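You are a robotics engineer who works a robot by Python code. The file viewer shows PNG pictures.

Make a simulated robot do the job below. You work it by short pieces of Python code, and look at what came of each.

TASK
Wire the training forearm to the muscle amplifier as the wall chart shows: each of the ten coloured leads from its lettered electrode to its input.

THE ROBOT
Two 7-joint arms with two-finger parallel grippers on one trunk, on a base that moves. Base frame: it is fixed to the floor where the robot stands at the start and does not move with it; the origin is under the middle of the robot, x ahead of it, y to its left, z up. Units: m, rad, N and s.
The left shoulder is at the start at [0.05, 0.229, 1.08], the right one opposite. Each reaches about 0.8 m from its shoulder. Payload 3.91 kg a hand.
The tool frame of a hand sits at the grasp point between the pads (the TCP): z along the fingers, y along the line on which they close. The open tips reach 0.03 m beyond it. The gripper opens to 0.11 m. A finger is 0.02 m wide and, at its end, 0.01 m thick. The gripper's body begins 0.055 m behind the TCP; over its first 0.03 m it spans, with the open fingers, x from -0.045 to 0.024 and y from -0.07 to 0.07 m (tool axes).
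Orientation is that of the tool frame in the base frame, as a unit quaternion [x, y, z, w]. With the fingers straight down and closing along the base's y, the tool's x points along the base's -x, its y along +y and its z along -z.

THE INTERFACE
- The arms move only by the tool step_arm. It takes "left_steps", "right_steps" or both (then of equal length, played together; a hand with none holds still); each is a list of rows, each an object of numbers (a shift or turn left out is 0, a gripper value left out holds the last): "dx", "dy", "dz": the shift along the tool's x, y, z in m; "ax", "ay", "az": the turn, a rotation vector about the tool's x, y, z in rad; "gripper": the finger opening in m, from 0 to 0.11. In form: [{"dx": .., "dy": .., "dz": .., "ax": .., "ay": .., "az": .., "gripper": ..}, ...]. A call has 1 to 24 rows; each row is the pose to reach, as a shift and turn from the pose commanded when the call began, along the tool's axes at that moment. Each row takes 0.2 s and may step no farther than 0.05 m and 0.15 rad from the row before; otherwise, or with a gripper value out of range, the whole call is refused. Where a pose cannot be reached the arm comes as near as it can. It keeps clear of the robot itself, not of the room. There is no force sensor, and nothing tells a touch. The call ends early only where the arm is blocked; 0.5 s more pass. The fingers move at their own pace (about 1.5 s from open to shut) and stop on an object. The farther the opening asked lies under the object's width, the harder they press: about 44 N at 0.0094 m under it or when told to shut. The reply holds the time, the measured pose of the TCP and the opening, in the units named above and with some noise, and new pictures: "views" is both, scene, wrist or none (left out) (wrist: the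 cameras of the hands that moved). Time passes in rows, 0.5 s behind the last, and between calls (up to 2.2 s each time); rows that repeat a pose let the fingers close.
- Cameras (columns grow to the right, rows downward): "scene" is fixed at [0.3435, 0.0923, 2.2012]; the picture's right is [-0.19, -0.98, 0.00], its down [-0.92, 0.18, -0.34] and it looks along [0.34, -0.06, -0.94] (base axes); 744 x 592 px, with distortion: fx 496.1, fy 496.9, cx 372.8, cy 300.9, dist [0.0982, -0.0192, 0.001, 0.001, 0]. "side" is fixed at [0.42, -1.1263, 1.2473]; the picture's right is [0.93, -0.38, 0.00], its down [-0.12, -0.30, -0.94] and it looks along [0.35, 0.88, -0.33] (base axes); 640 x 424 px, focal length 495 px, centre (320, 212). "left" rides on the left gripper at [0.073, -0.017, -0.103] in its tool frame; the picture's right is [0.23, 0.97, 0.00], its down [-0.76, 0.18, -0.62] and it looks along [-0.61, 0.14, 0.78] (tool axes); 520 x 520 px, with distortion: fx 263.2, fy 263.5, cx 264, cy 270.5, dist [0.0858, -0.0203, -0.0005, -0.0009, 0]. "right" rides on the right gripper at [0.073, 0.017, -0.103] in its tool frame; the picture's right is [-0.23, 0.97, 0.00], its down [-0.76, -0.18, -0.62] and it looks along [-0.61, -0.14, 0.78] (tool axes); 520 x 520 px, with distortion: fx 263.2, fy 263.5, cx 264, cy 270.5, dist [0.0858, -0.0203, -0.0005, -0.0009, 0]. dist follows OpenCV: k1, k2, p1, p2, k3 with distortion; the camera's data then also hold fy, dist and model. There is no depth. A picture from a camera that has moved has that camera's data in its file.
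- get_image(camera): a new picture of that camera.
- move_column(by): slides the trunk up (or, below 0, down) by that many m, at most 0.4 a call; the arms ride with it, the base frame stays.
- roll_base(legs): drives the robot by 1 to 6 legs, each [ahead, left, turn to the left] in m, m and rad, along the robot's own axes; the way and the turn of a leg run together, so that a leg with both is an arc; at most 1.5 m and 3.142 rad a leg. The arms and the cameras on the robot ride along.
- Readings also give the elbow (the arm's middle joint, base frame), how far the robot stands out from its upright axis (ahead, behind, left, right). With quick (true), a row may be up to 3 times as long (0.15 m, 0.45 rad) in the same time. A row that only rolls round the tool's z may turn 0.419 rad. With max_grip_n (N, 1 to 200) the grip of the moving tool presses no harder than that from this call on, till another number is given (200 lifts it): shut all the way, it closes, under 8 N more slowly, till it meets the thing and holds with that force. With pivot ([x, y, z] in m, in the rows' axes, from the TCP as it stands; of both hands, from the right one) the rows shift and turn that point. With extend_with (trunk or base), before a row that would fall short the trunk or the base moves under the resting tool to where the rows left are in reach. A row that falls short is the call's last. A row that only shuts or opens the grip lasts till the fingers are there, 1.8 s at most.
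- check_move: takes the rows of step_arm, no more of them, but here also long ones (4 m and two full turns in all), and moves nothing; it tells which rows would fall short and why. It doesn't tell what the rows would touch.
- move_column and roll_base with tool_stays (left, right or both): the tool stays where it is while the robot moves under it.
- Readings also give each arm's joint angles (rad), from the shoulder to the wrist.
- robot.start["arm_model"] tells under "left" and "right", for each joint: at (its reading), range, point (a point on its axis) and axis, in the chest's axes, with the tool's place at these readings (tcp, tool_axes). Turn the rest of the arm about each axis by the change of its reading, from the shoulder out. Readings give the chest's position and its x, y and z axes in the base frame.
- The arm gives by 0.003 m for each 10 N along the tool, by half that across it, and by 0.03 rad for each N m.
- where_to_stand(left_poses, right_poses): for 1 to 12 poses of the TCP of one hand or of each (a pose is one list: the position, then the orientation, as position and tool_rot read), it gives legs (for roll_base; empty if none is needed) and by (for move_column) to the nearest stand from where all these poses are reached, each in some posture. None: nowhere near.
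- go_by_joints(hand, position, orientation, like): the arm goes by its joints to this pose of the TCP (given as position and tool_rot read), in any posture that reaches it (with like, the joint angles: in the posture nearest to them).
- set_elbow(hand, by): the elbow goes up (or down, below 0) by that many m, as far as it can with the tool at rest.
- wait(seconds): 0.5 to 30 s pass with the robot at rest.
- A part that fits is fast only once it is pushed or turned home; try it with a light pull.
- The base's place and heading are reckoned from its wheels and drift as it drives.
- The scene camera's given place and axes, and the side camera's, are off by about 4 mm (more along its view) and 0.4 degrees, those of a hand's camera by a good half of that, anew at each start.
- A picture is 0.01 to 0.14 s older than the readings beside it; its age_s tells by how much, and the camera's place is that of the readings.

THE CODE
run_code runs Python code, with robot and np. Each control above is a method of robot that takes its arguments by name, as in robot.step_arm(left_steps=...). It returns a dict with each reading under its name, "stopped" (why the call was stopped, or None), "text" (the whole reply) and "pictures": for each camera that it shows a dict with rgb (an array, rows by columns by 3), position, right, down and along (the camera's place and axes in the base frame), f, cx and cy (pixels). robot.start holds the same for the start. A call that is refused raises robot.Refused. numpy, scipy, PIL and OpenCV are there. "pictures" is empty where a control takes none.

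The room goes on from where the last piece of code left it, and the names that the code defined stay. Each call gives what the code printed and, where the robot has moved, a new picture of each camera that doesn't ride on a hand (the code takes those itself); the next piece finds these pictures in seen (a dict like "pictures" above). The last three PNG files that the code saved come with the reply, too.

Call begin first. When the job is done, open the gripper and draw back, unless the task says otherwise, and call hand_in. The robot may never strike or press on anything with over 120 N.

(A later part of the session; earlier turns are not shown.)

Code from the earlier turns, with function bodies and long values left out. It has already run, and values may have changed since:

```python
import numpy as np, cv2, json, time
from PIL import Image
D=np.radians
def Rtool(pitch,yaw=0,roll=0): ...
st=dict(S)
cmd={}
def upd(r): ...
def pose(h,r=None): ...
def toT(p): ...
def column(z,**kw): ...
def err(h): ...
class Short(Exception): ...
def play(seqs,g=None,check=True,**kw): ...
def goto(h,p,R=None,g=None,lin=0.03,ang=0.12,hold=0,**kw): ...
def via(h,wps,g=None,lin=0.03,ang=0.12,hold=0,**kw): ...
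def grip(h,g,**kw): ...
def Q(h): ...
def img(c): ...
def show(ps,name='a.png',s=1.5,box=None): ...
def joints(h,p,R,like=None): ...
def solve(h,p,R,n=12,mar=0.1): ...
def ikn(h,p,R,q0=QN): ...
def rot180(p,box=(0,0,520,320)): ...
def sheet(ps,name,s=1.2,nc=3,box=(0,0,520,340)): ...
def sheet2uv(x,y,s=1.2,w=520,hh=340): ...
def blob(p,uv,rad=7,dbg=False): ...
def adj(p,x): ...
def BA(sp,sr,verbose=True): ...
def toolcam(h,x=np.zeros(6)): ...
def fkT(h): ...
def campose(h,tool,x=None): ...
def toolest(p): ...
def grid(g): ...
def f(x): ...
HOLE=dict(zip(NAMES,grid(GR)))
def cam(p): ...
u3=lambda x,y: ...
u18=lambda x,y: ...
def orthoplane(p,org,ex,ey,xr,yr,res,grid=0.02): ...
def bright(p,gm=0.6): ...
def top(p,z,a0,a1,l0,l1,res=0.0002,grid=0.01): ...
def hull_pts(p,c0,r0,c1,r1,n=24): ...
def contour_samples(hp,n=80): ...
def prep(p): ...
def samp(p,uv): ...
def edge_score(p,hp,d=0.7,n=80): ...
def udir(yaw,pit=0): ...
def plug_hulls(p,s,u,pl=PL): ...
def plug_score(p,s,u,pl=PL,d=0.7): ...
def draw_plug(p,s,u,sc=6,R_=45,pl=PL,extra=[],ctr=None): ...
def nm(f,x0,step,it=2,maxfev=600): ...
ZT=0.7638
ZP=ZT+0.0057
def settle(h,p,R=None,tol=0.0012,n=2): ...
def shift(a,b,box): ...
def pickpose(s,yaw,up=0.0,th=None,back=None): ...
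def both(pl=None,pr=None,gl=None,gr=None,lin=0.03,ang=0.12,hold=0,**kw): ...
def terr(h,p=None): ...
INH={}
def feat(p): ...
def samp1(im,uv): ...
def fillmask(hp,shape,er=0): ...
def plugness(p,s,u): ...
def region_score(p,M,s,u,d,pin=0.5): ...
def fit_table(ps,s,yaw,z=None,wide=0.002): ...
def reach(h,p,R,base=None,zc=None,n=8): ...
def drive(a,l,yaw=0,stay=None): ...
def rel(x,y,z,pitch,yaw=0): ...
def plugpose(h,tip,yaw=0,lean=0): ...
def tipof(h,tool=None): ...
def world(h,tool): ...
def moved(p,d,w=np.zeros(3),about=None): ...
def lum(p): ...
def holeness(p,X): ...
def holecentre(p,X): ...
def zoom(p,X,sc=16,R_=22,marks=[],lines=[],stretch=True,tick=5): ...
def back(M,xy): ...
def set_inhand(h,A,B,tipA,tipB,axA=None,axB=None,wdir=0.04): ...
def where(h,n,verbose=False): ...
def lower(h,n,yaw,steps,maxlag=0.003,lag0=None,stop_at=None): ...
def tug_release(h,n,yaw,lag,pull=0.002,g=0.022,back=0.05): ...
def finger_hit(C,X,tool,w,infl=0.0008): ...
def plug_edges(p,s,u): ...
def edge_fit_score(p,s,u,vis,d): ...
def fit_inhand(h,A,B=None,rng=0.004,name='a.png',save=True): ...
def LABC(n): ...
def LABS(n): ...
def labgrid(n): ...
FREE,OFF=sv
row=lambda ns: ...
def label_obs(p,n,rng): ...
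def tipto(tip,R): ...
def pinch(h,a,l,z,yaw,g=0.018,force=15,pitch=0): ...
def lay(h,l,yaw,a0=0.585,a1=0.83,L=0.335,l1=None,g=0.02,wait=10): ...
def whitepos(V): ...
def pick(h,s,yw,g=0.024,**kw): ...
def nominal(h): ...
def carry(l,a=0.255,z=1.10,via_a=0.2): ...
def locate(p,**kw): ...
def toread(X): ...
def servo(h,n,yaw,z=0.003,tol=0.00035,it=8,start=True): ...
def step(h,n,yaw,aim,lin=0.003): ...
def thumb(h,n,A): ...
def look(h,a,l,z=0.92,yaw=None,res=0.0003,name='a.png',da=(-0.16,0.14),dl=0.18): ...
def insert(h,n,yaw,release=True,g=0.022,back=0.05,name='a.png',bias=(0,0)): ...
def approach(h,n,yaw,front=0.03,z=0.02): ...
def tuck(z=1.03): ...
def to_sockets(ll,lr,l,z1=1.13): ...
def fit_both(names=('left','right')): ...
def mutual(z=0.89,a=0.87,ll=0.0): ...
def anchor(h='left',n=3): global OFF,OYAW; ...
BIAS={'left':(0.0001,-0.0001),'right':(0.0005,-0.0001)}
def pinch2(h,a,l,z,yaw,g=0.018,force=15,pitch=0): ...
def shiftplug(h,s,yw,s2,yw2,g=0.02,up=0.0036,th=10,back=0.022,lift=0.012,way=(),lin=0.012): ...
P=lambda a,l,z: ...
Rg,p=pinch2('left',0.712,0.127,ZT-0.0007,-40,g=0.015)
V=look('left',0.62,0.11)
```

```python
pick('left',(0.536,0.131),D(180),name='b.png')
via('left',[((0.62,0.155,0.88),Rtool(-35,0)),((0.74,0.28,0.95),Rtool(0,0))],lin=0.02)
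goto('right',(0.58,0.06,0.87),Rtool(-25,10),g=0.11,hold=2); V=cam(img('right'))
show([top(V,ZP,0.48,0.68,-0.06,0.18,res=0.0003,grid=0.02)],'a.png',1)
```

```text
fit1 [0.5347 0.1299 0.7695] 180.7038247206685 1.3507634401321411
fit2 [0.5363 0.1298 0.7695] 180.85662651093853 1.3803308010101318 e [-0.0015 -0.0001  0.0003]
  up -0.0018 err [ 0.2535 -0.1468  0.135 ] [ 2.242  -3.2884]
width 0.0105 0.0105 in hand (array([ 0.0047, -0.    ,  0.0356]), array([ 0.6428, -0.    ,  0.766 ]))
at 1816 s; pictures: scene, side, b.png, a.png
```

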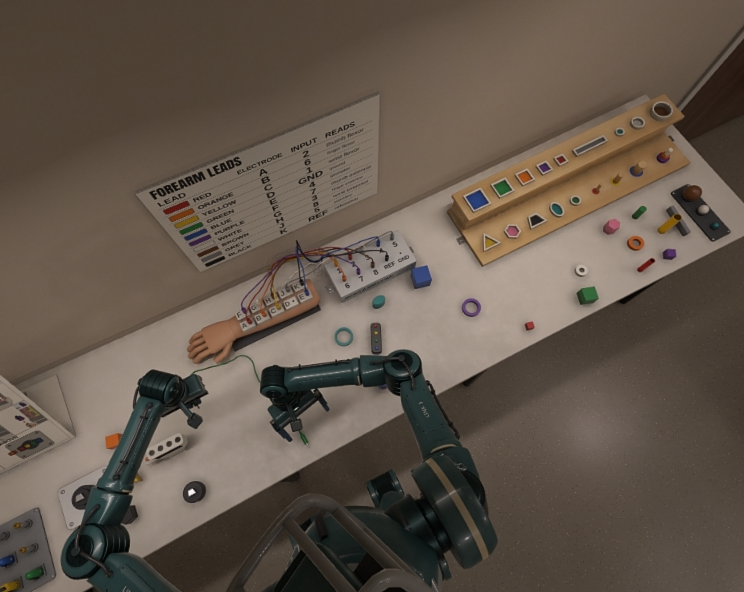

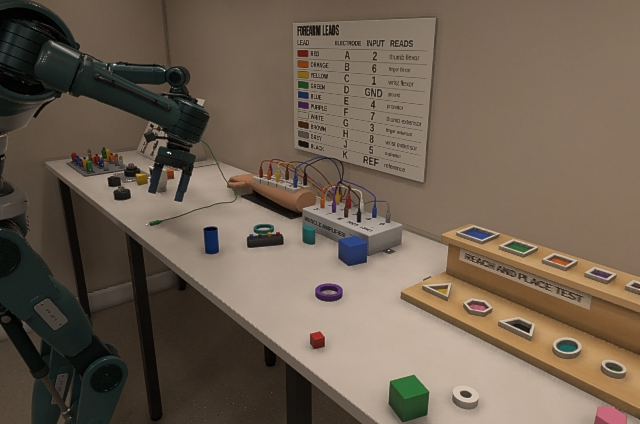

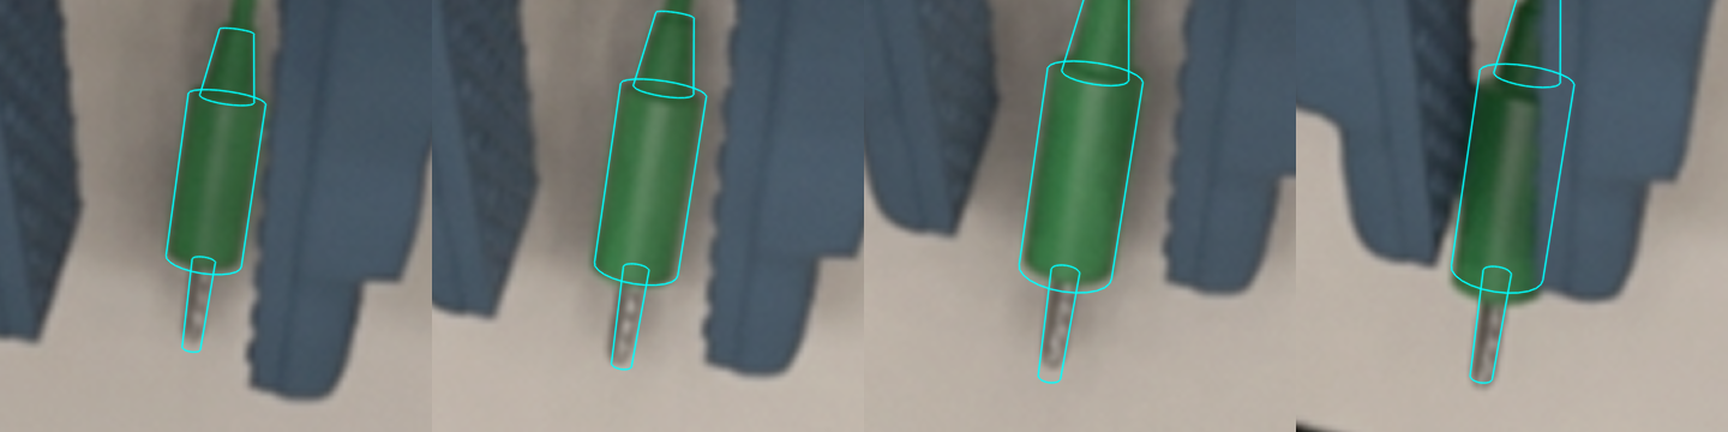

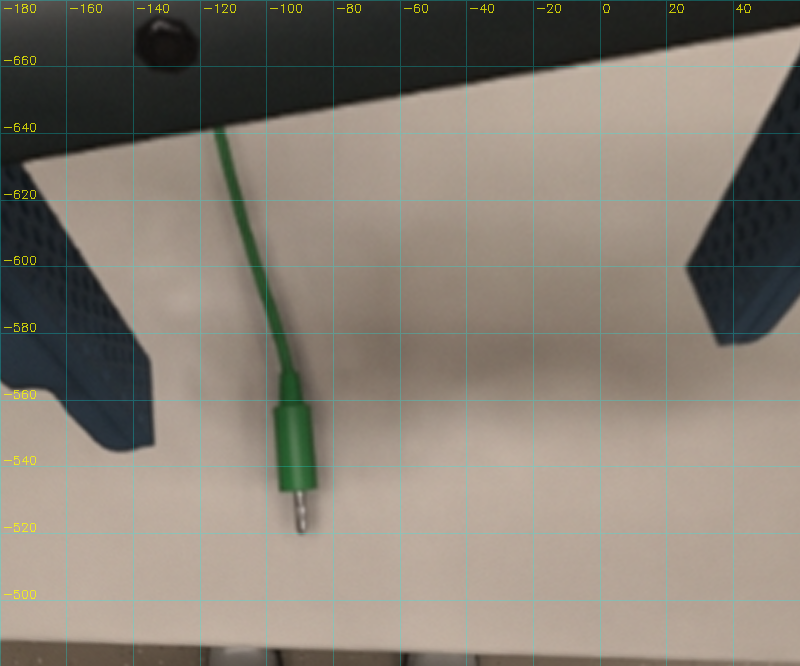

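```python
pick('right',(0.533,0.0905),D(184),back=0.016,name='b.png')
goto('right',(0.58,0.06,0.93),Rtool(-15,5),lin=0.02)
both(((0.72,0.28,1.08),Rtool(20,0)),((0.64,-0.01,1.08),Rtool(20,0)),lin=0.02)
print(st['left_width'],st['right_width'])
column(1.24); carry(-0.19,z=1.14)
for h in INH: nominal(h)
both(plugpose('left',(0.965,-0.04,1.16),0),plugpose('right',(0.965,-0.39,1.16),0),lin=0.02,hold=3)
both(plugpose('left',(0.975,-0.04,1.02),0),plugpose('right',(0.975,-0.39,0.98),0),lin=0.015,hold=1)
show([rot180(img('left')),rot180(img('right'))],'a.png',1.7)
```

```text
fit1 [0.5349 0.0909 0.7695] 185.39394943940755 1.3329061269760132
fit2 [0.5345 0.0916 0.7695] 185.83850876957996 1.3887450695037842 e [-0.0008 -0.0007  0.0008]
  up -0.002 err [ 0.2504 -1.8012  0.7243] [-3.7608 -3.0016]
width 0.0098 0.0098 in hand (array([0.0047, 0.    , 0.0356]), array([0.6428, 0.    , 0.766 ]))
0.0105 0.0098
base [ 0.1995 -0.195   0.0043] 1.2326
base [ 0.2552 -0.1906  0.0053] 1.2335
at 1840 s; pictures: scene, side, b.png, a.png
```

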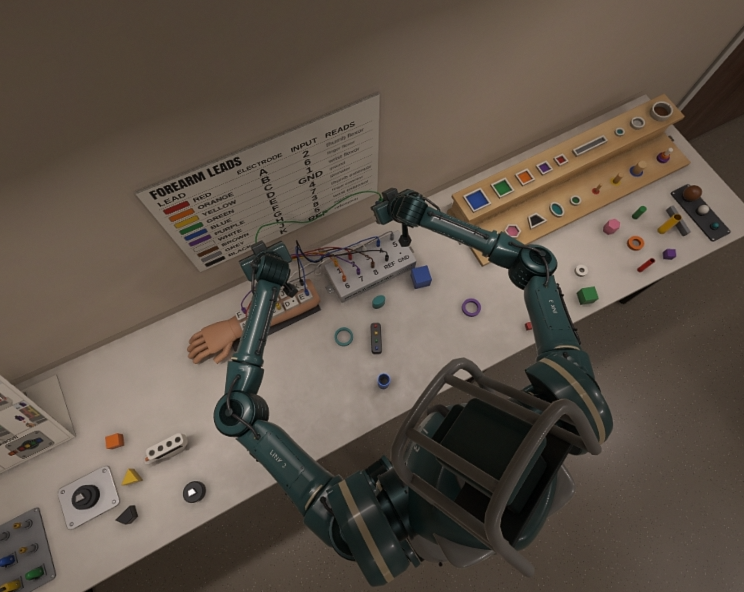

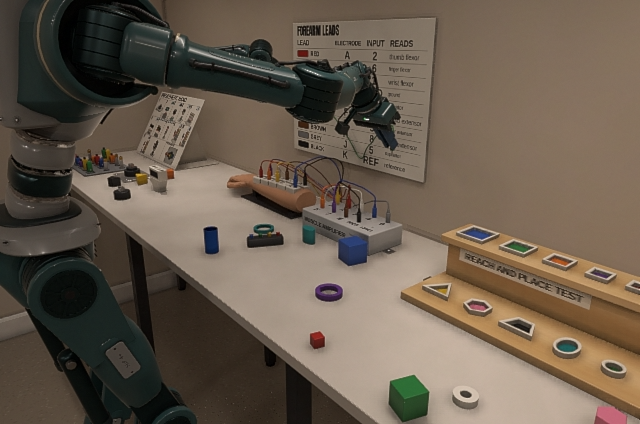

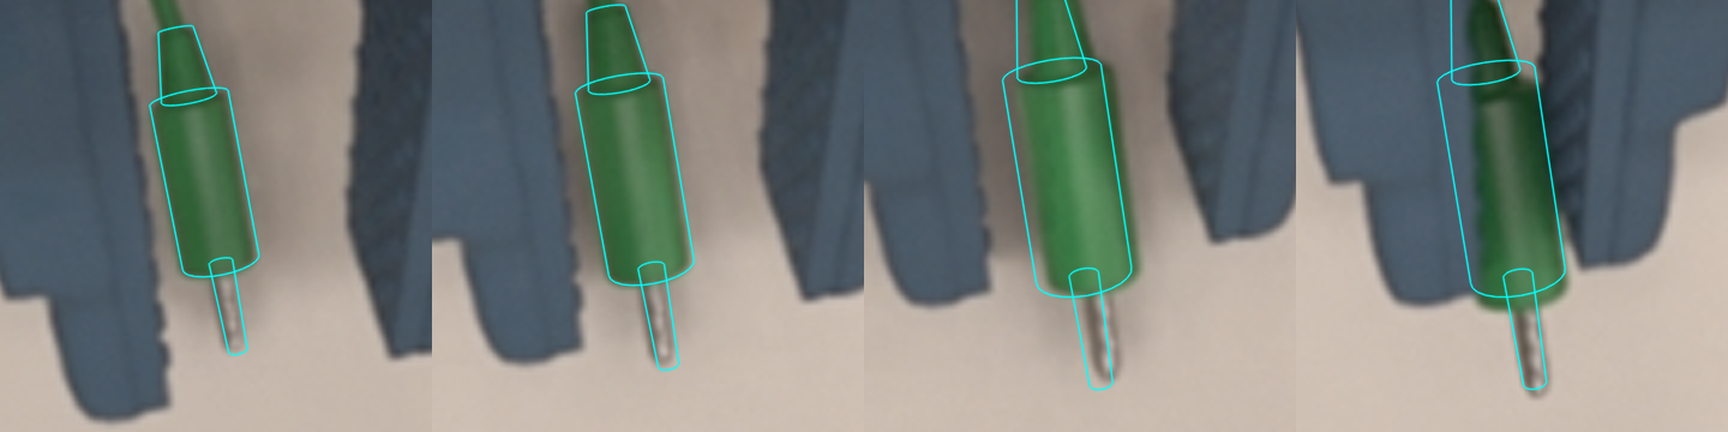

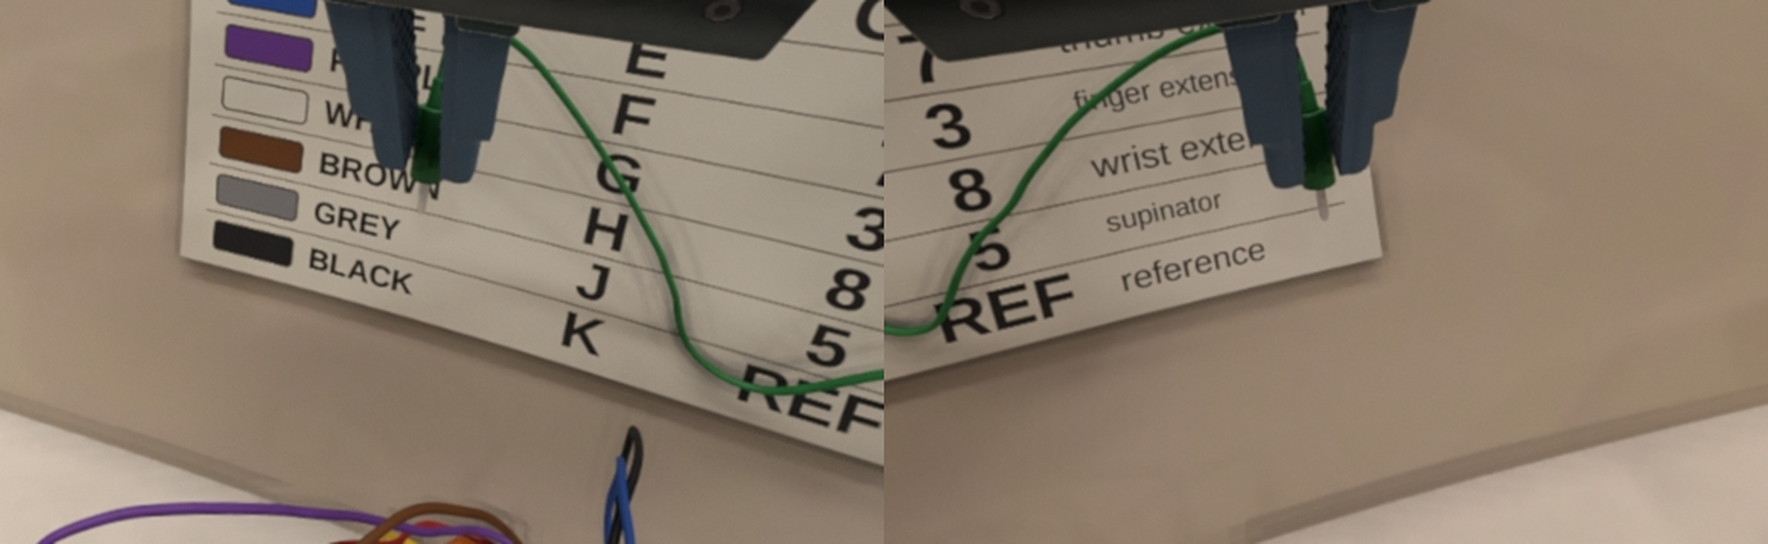

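```python
both(plugpose('left',(0.86,-0.04,0.96),-20),plugpose('right',(0.88,-0.25,0.94),20),lin=0.015)
both(plugpose('left',(0.845,-0.075,0.895),-45),plugpose('right',(0.845,-0.185,0.885),45),lin=0.012,hold=2)
anchor('left'); V=fit_both()
```

```text
OFF [ 0.0002 -0.017   0.    ] 0.03317266617761733
  locate left LC LD LE LH LJ LK L1 L6 L7 D res 0.18 corr [-0.   0.1  0.1 -1.9 -0.1 -0. ]
  locate right L6 L7 D res 0.06 corr [ 0.2 -1.7  0.4  1.8 -1.8  3.3]
  in hand [ 4.6414  0.1892 39.3309] angle 41.5 0.4 tip change [0.2697 0.2906 1.4968] score 534
   left finger clearance 4.6, grip depth 3.8
  in hand [ 4.216  -0.3602 40.5302] angle 40.4 0.1 tip change [-0.3524 -0.3301  2.8674] score 436
   right finger clearance 5.4, grip depth 3.0
at 1846 s; pictures: scene, side, b.png, a.png
```

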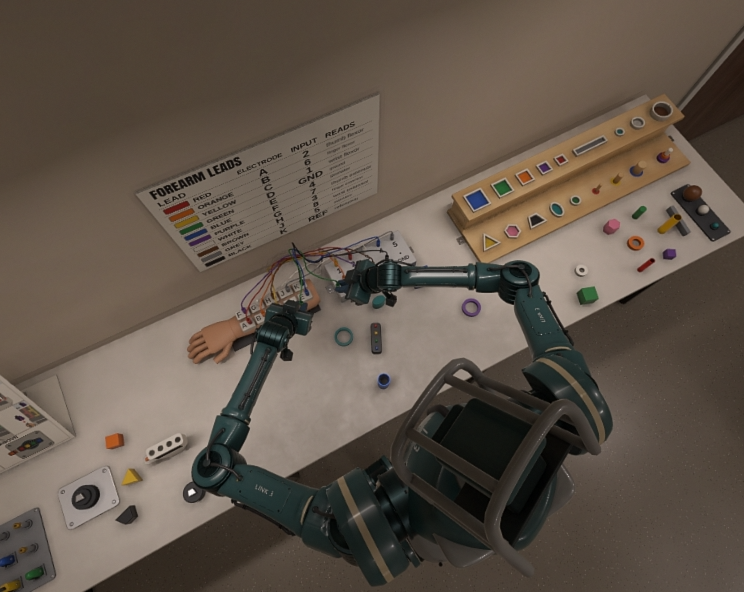

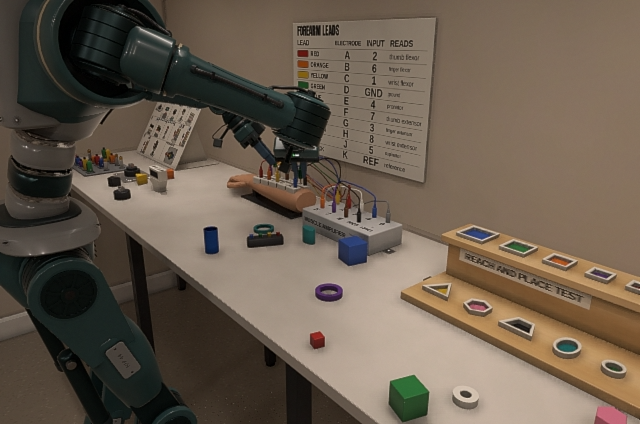

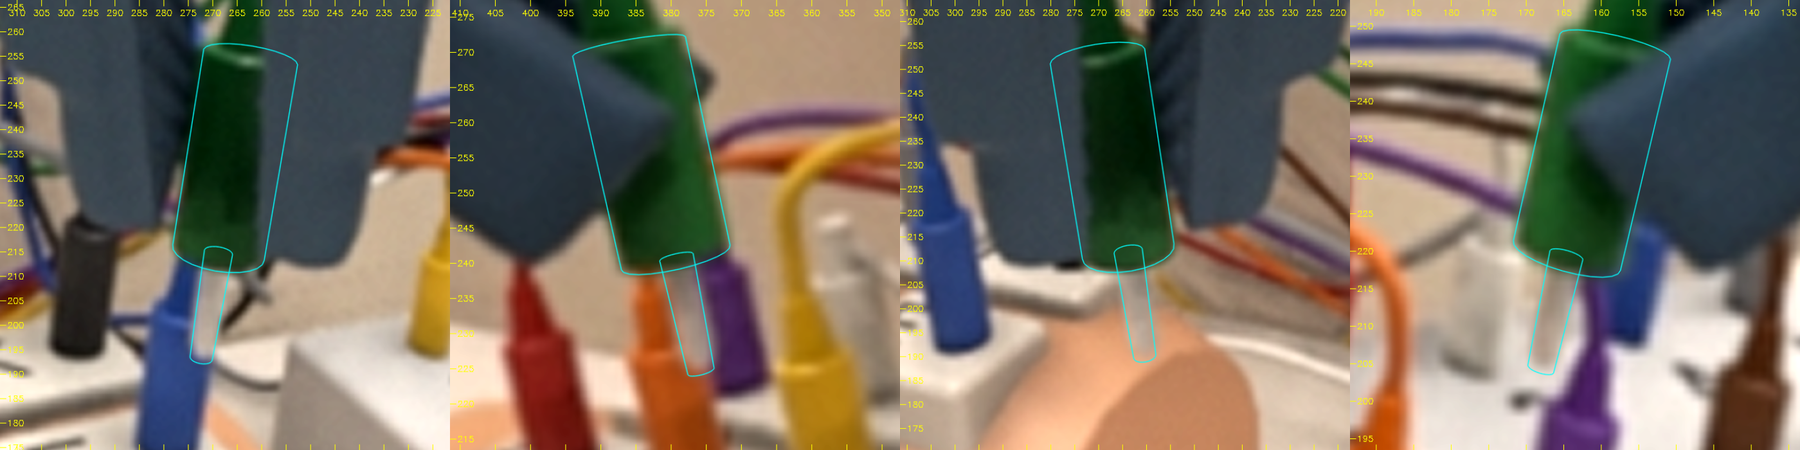

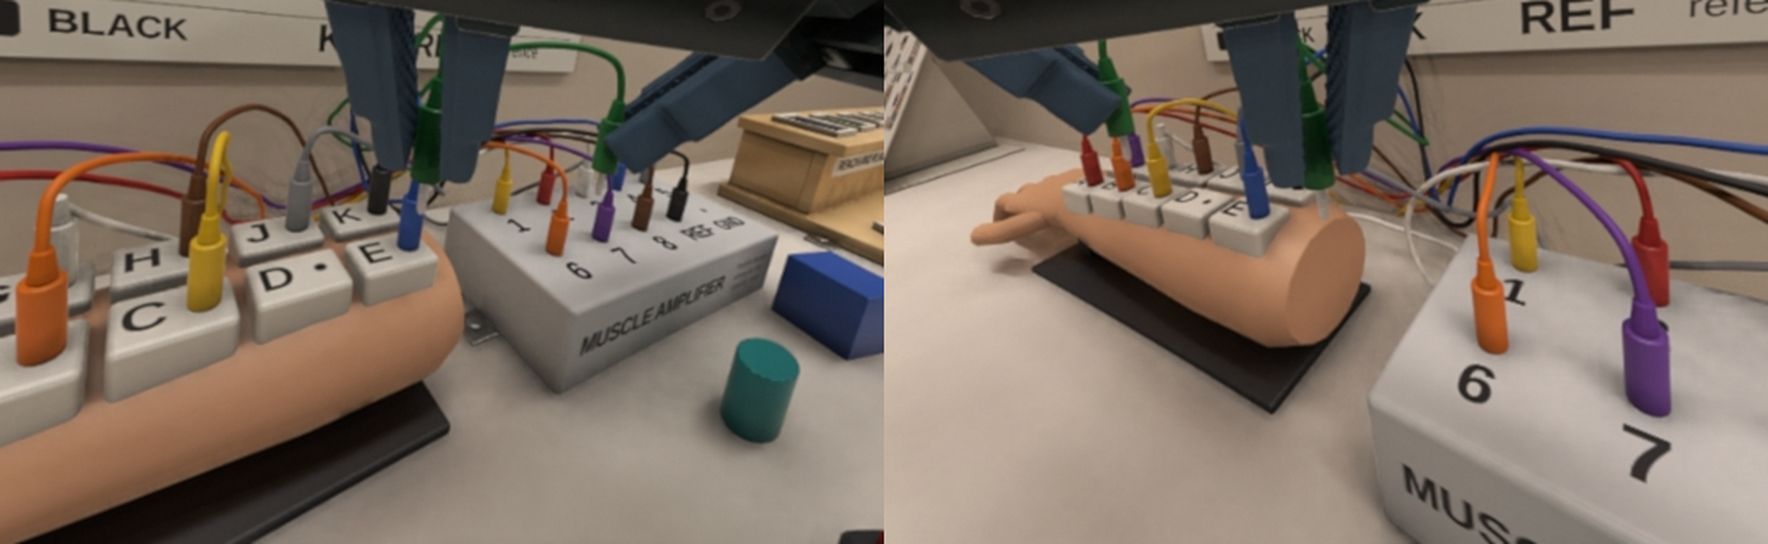

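```python
both(plugpose('left',(0.85,-0.065,0.90),-20),plugpose('right',(0.87,-0.23,0.945),20),lin=0.012)
both(plugpose('left',(0.855,-0.06,0.89),-3),plugpose('right',(0.89,-0.39,0.93),5),lin=0.012)
pl=approach('left','D',-3,front=0.02)
insert('left','D',-3,bias=(-0.0005,-0.0002),name='b.png')
goto('left',(0.76,0.02,0.98),Rtool(30,-10),lin=0.02)
pr=approach('right','GND',5,front=0.012)
show([rot180(img('left')),rot180(pr)],'a.png',1.7)
```

```text
hover [ 0.0401 -0.0751  5.573 ] 5
  hover [-0.3021 -0.673   4.1541] 4
  hover [-0.4721 -0.9315  3.6979] 4
  down [-1.8856 -1.2653  1.3095] lag [-1.3856 -1.0653  0.1095]
  down [-1.2458 -0.218   0.1154] lag [-0.7458 -0.018   0.7154]
  down [-0.5225 -0.582  -1.88  ] lag [-0.0225 -0.382   0.12  ]
  down [-0.5417 -0.641  -1.9327] lag [-0.0417 -0.441   1.2673]
  down [-0.1374  0.0131 -4.2511] lag [ 0.3626  0.2131 -0.0511]
  push (depth/lag) -6.1/1.4 -8.8/1.7 -9.4/4.1 -9.6/5.4 -10.2/6.3 -13.6/4.4 -14.5/5.0 -14.5/6.5 side [ 0.7004 -0.0576]
  pulled: tip [ -0.2143  -0.044  -14.229 ] lag [-0.1456 -0.0505 -1.7215]
at 1872 s; pictures: scene, side, b.png, a.png
```

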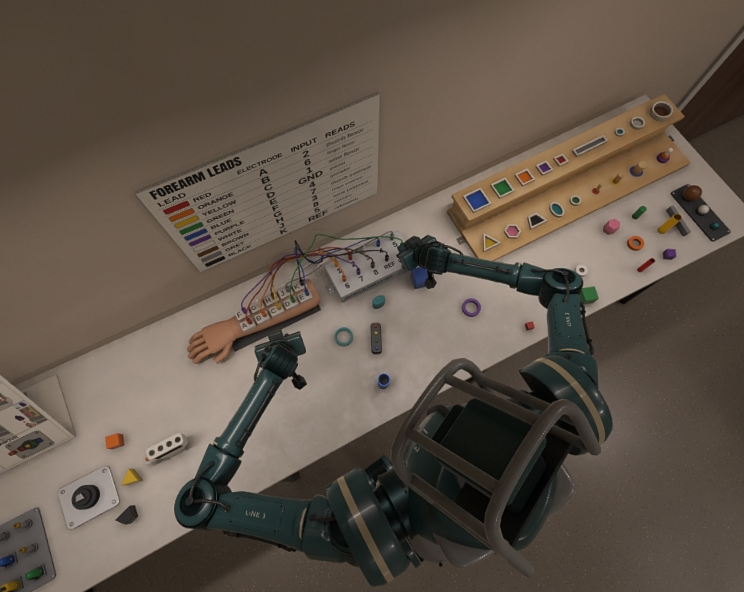

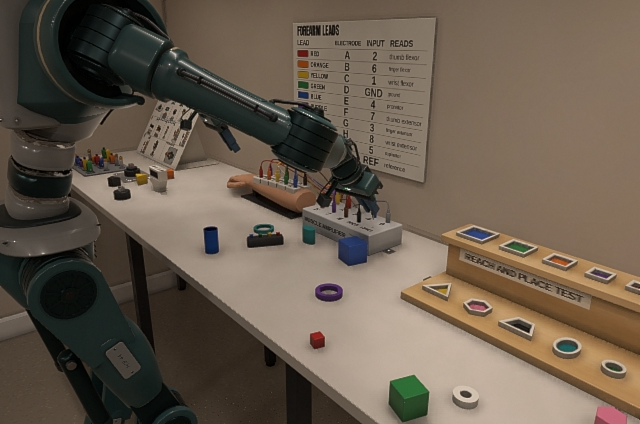

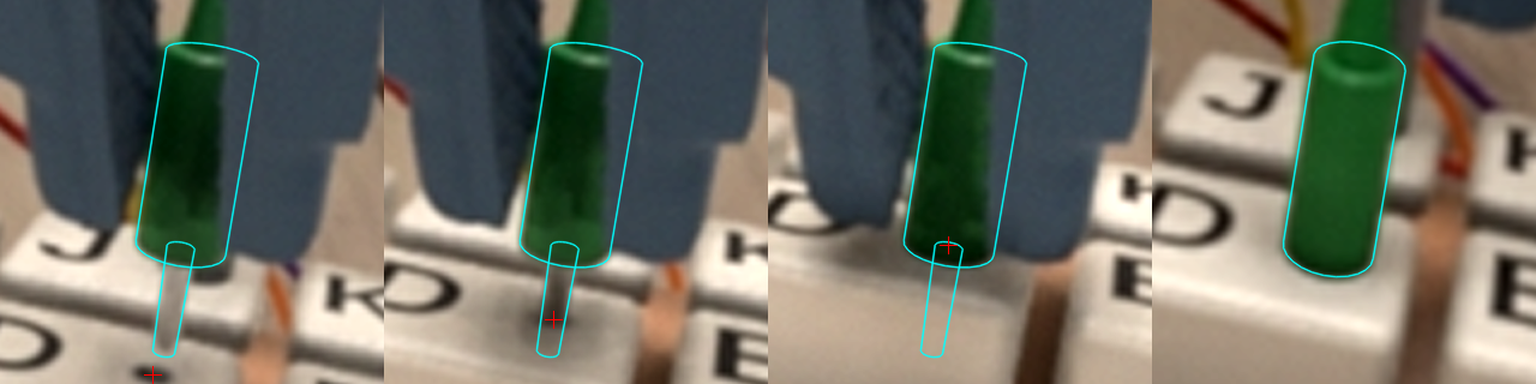

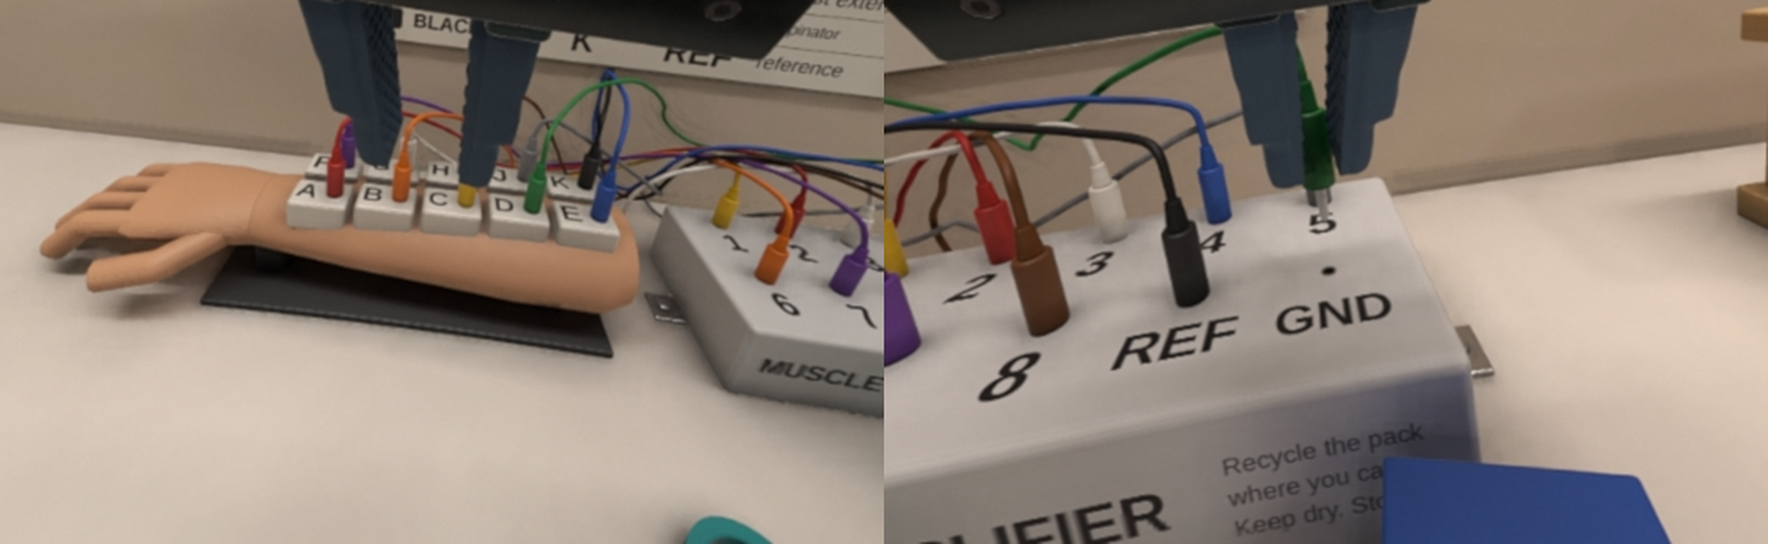

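```python
insert('right','GND',5,bias=BIAS['right'],name='b.png')
goto('right',(0.79,-0.38,0.97),Rtool(30,0),lin=0.015)
show([rot180(img('left')),rot180(img('right'))],'a.png',1.7); print(FREE)
```

```text
hover [ 0.8982 -0.6232  5.637 ] 4
  hover [0.0245 0.1602 4.4528] 4
  hover [0.8913 0.0589 3.6906] 4
  down [0.1193 0.7764 1.4489] lag [-0.3807  0.8764  0.2489]
  down [-0.291   0.248  -0.7291] lag [-0.791   0.348  -0.1291]
  down [ 0.3138  0.5741 -1.8977] lag [-0.1862  0.6741  0.1023]
  down [ 0.2621  0.4299 -2.1315] lag [-0.2379  0.5299  1.0685]
  down [ 0.3173  0.2037 -2.6906] lag [-0.1827  0.3037  1.5094]
  push (depth/lag) -5.5/2.0 -8.5/2.0 -9.8/3.7 -10.2/4.8 -10.6/5.9 -13.7/4.3 -15.1/4.4 -15.2/5.8 side [0.3837 0.0697]
  pulled: tip [  0.2264   0.0239 -15.192 ] lag [ 0.0677 -0.078  -2.04  ]
set()
at 1888 s; pictures: scene, side, b.png, a.png
```

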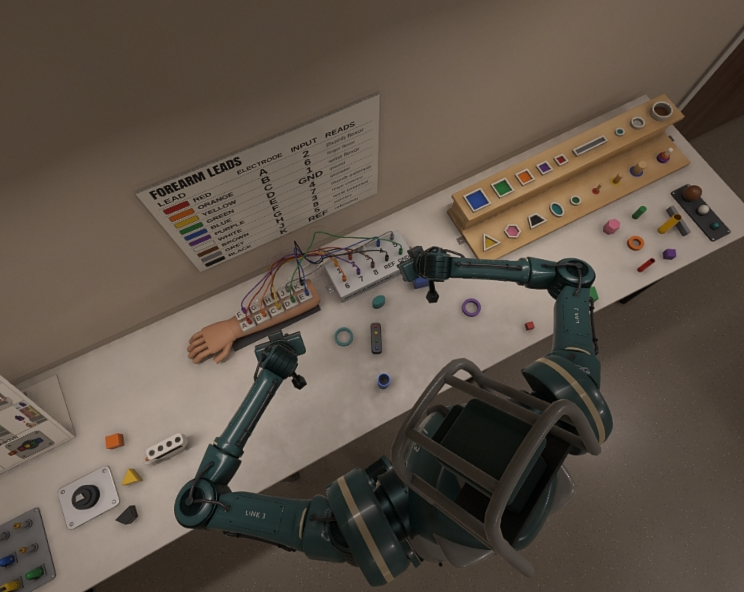

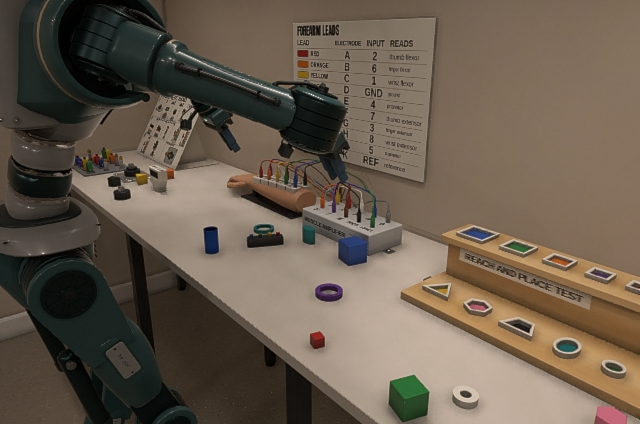

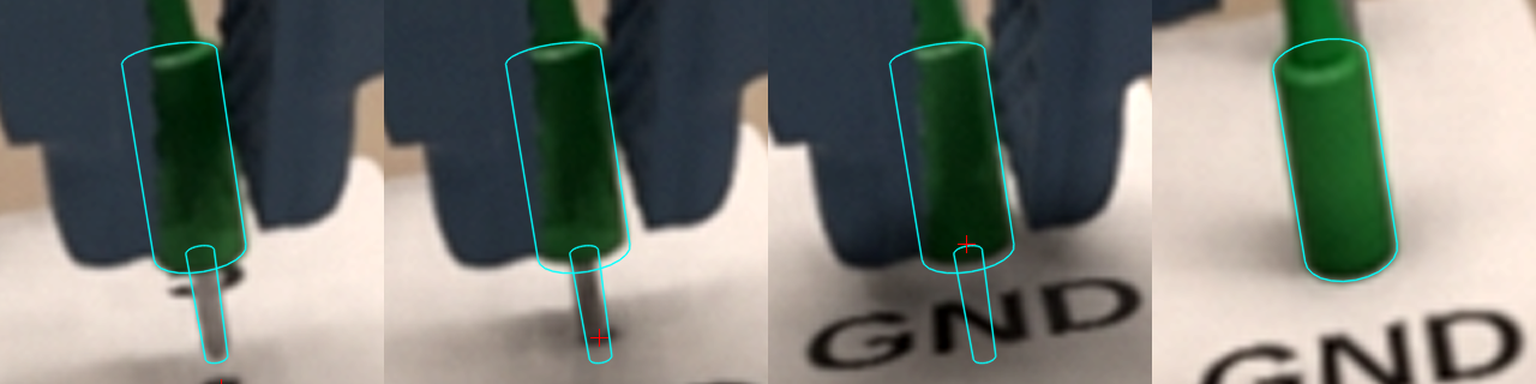

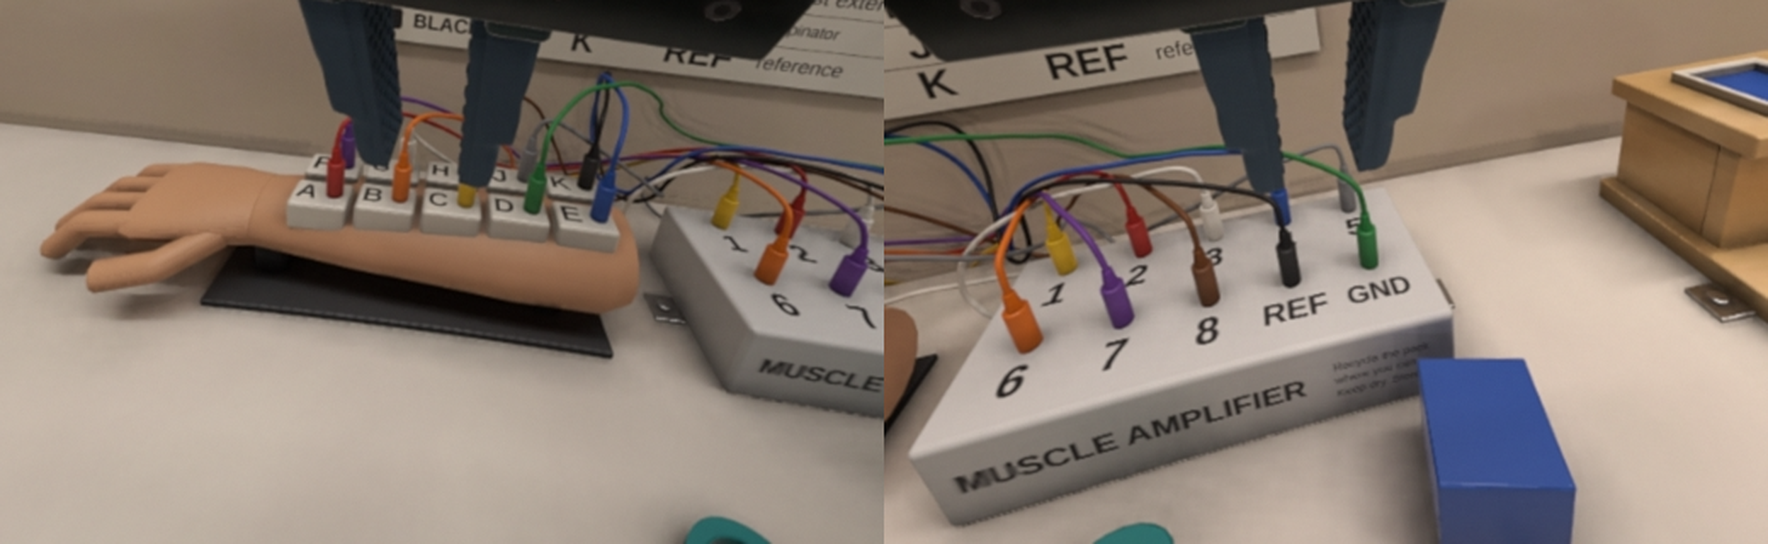

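```python
both(gl=0.11,gr=0.11,hold=8)
goto('right',(0.78,-0.42,0.99),Rtool(30,0))
VL=[];VR=[]
for p_,R_ in(((0.83,0.075,0.965),Rtool(28,-22)),((0.83,-0.025,0.97),Rtool(28,-22))):
    goto('left',p_,R_,lin=0.015,hold=2); VL.append(locate(cam(img('left'))))
goto('left',(0.76,0.05,0.99),Rtool(28,-10),lin=0.015)
for p_,R_ in(((0.85,-0.395,0.945),Rtool(28,20)),((0.85,-0.30,0.945),Rtool(28,20))):
    goto('right',p_,R_,lin=0.015,hold=2); VR.append(locate(cam(img('right'))))
goto('right',(0.76,-0.36,0.99),Rtool(28,5),lin=0.015)
u=np.array([0,0,-1.])
def th(A,n):
    im=cv2.resize(zoom(A,HOLE[n]-u*0.011,sc=5,R_=32,lines=plug_hulls(A,HOLE[n],u)[:1],tick=1000)[0],(300,300)).copy()
    cv2.putText(im,n,(5,28),cv2.FONT_HERSHEY_SIMPLEX,1,(255,255,0),2); return im
Image.fromarray(np.vstack([np.hstack([th(VL[0 if i<2 else 1],n) for i,n in enumerate(r)]) for r in('FGHJK','ABCDE')])).save('a.png')
Image.fromarray(np.vstack([np.hstack([th(VR[1 if i<3 else 0],n) for i,n in enumerate(r)]) for r in(['1','2','3','4','5'],['6','7','8','REF','GND'])])).save('b.png')
Image.fromarray(np.vstack([np.hstack([rot180(v) for v in VL]),np.hstack([rot180(v) for v in VR])])).resize((1768,1088),Image.LANCZOS).save('c.png')
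```

```text
locate left LA LB LC LD LE LF LG LH res 0.19 corr [-0.  -1.1  0.2  0.4  0.1  0.5]
  locate left LA LB LC LD LE LH LJ LK L6 res 0.20 corr [-0.4  0.8  0.6 -2.   1.   0.4]
  locate right L2 L3 L6 L7 L8 LREF LGND res 0.11 corr [ 0.7 -0.9  0.2  0.3 -1.9 -1.5]
  locate right L1 L6 L7 L8 LREF res 0.12 corr [ 0.4 -0.7 -0.2  0.9 -0.6  0.9]
at 1903 s; pictures: scene, side, a.png, b.png, c.png
```

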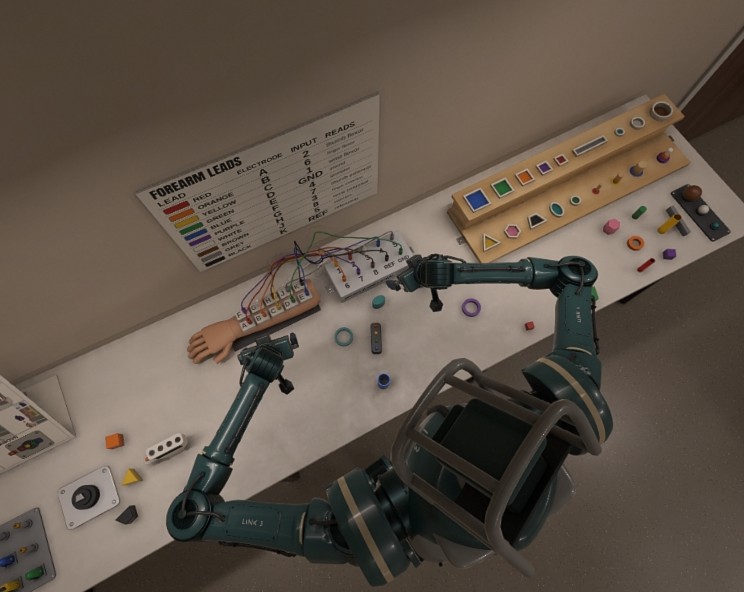

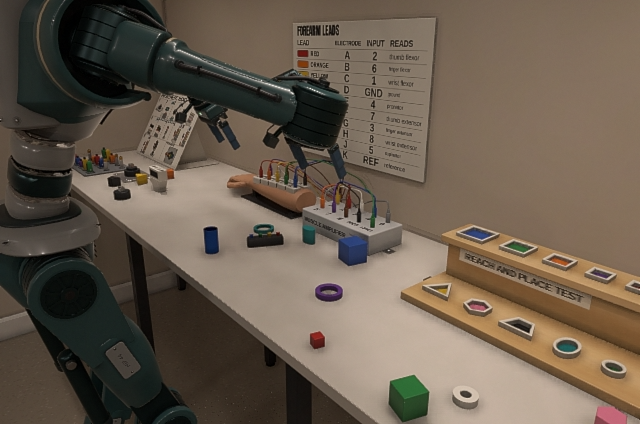

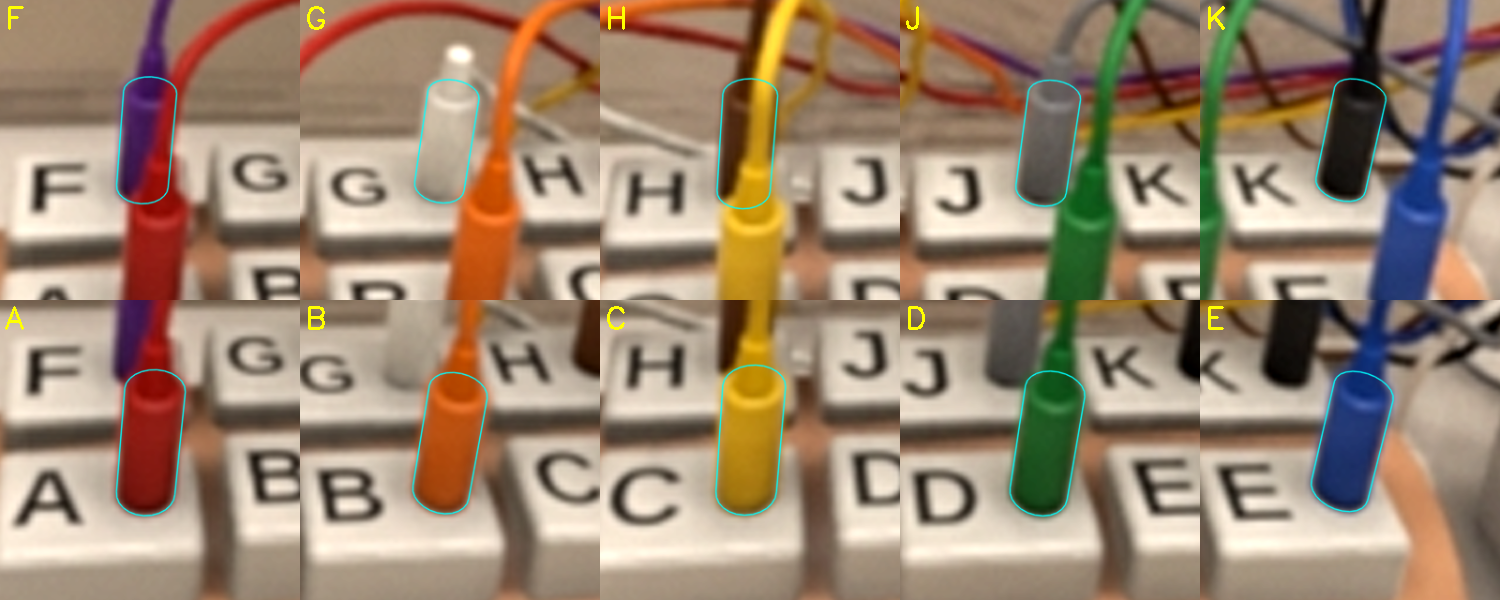

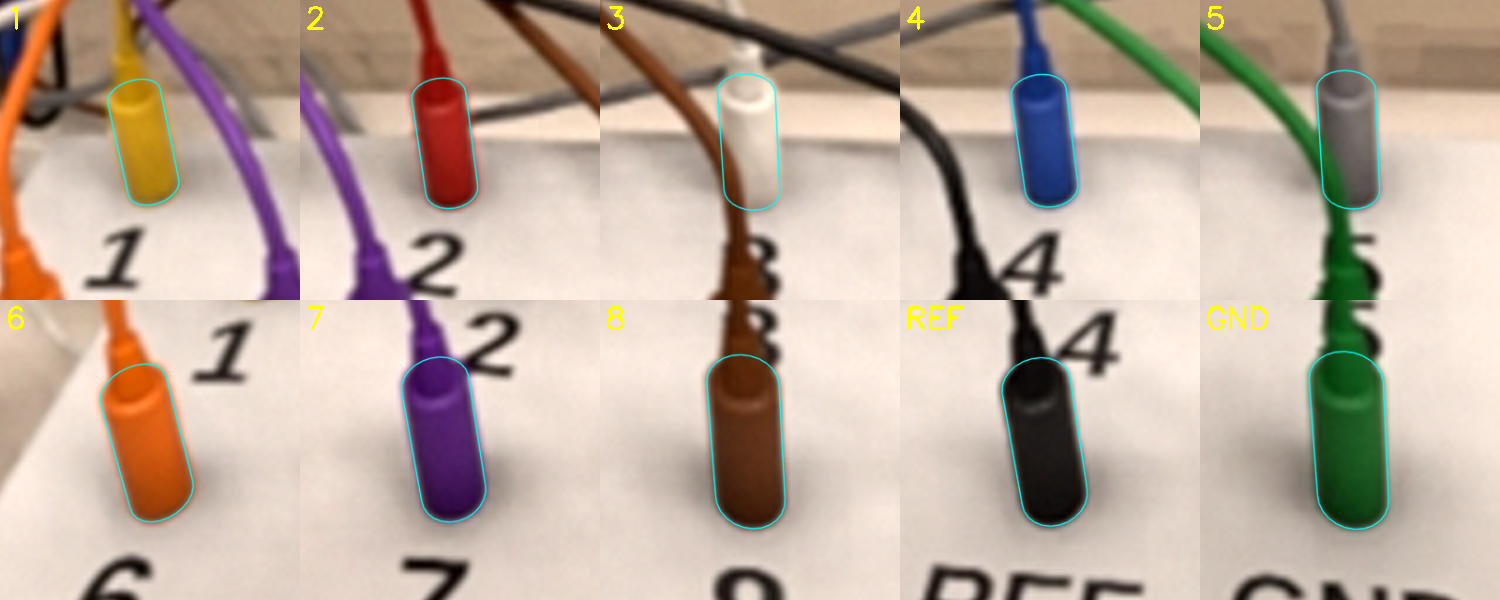

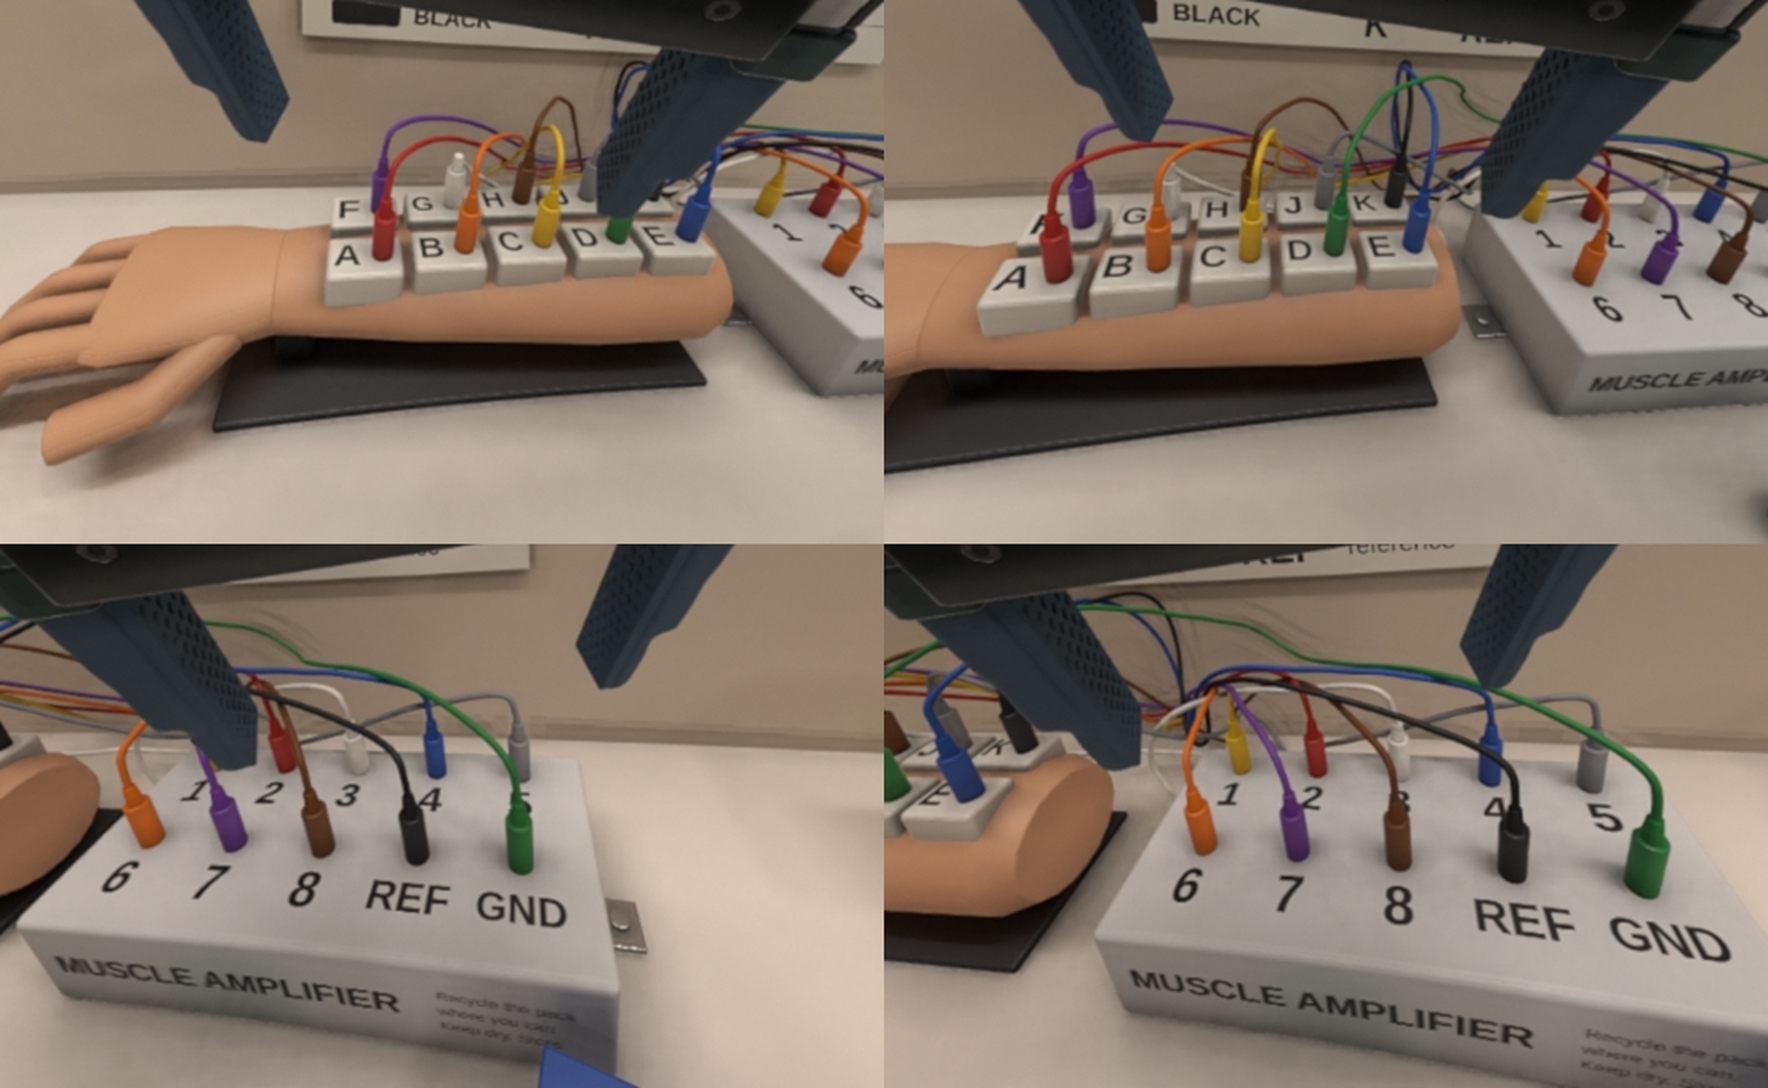

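```python
tuck(); drive(0.0,-0.19,0); both(rel(0.36,0.24,1.03,0),rel(0.36,-0.24,1.03,0),gl=0.11,gr=0.11); upd(robot.wait(seconds=5))
S1=img('scene'); D1=img('side'); S0=robot.start['pictures']['scene']; D0=robot.start['pictures']['side']
Image.fromarray(np.vstack([S0['rgb'][60:592],S1['rgb'][60:592]])).resize((1265,1809),Image.LANCZOS).save('a.png')
Image.fromarray(np.vstack([D0['rgb'],D1['rgb']])).resize((1280,1696),Image.LANCZOS).save('b.png')
d=np.abs(cv2.GaussianBlur(S0['rgb'],(0,0),0.8).astype(int)-cv2.GaussianBlur(S1['rgb'],(0,0),0.8).astype(int)).max(2)
Image.fromarray(np.clip(d*4,0,255).astype(np.uint8)).resize((1488,1184)).save('c.png')
print(st['left_width'],st['right_width'],pose('left')[0],pose('right')[0])
```

```text
base [-0.0043 -0.1898  0.0073] 1.2398
0.1096 0.1098 [0.3562 0.0524 1.031 ] [ 0.3568 -0.4268  1.031 ]
at 1914 s; pictures: scene, side, a.png, b.png, c.png
```

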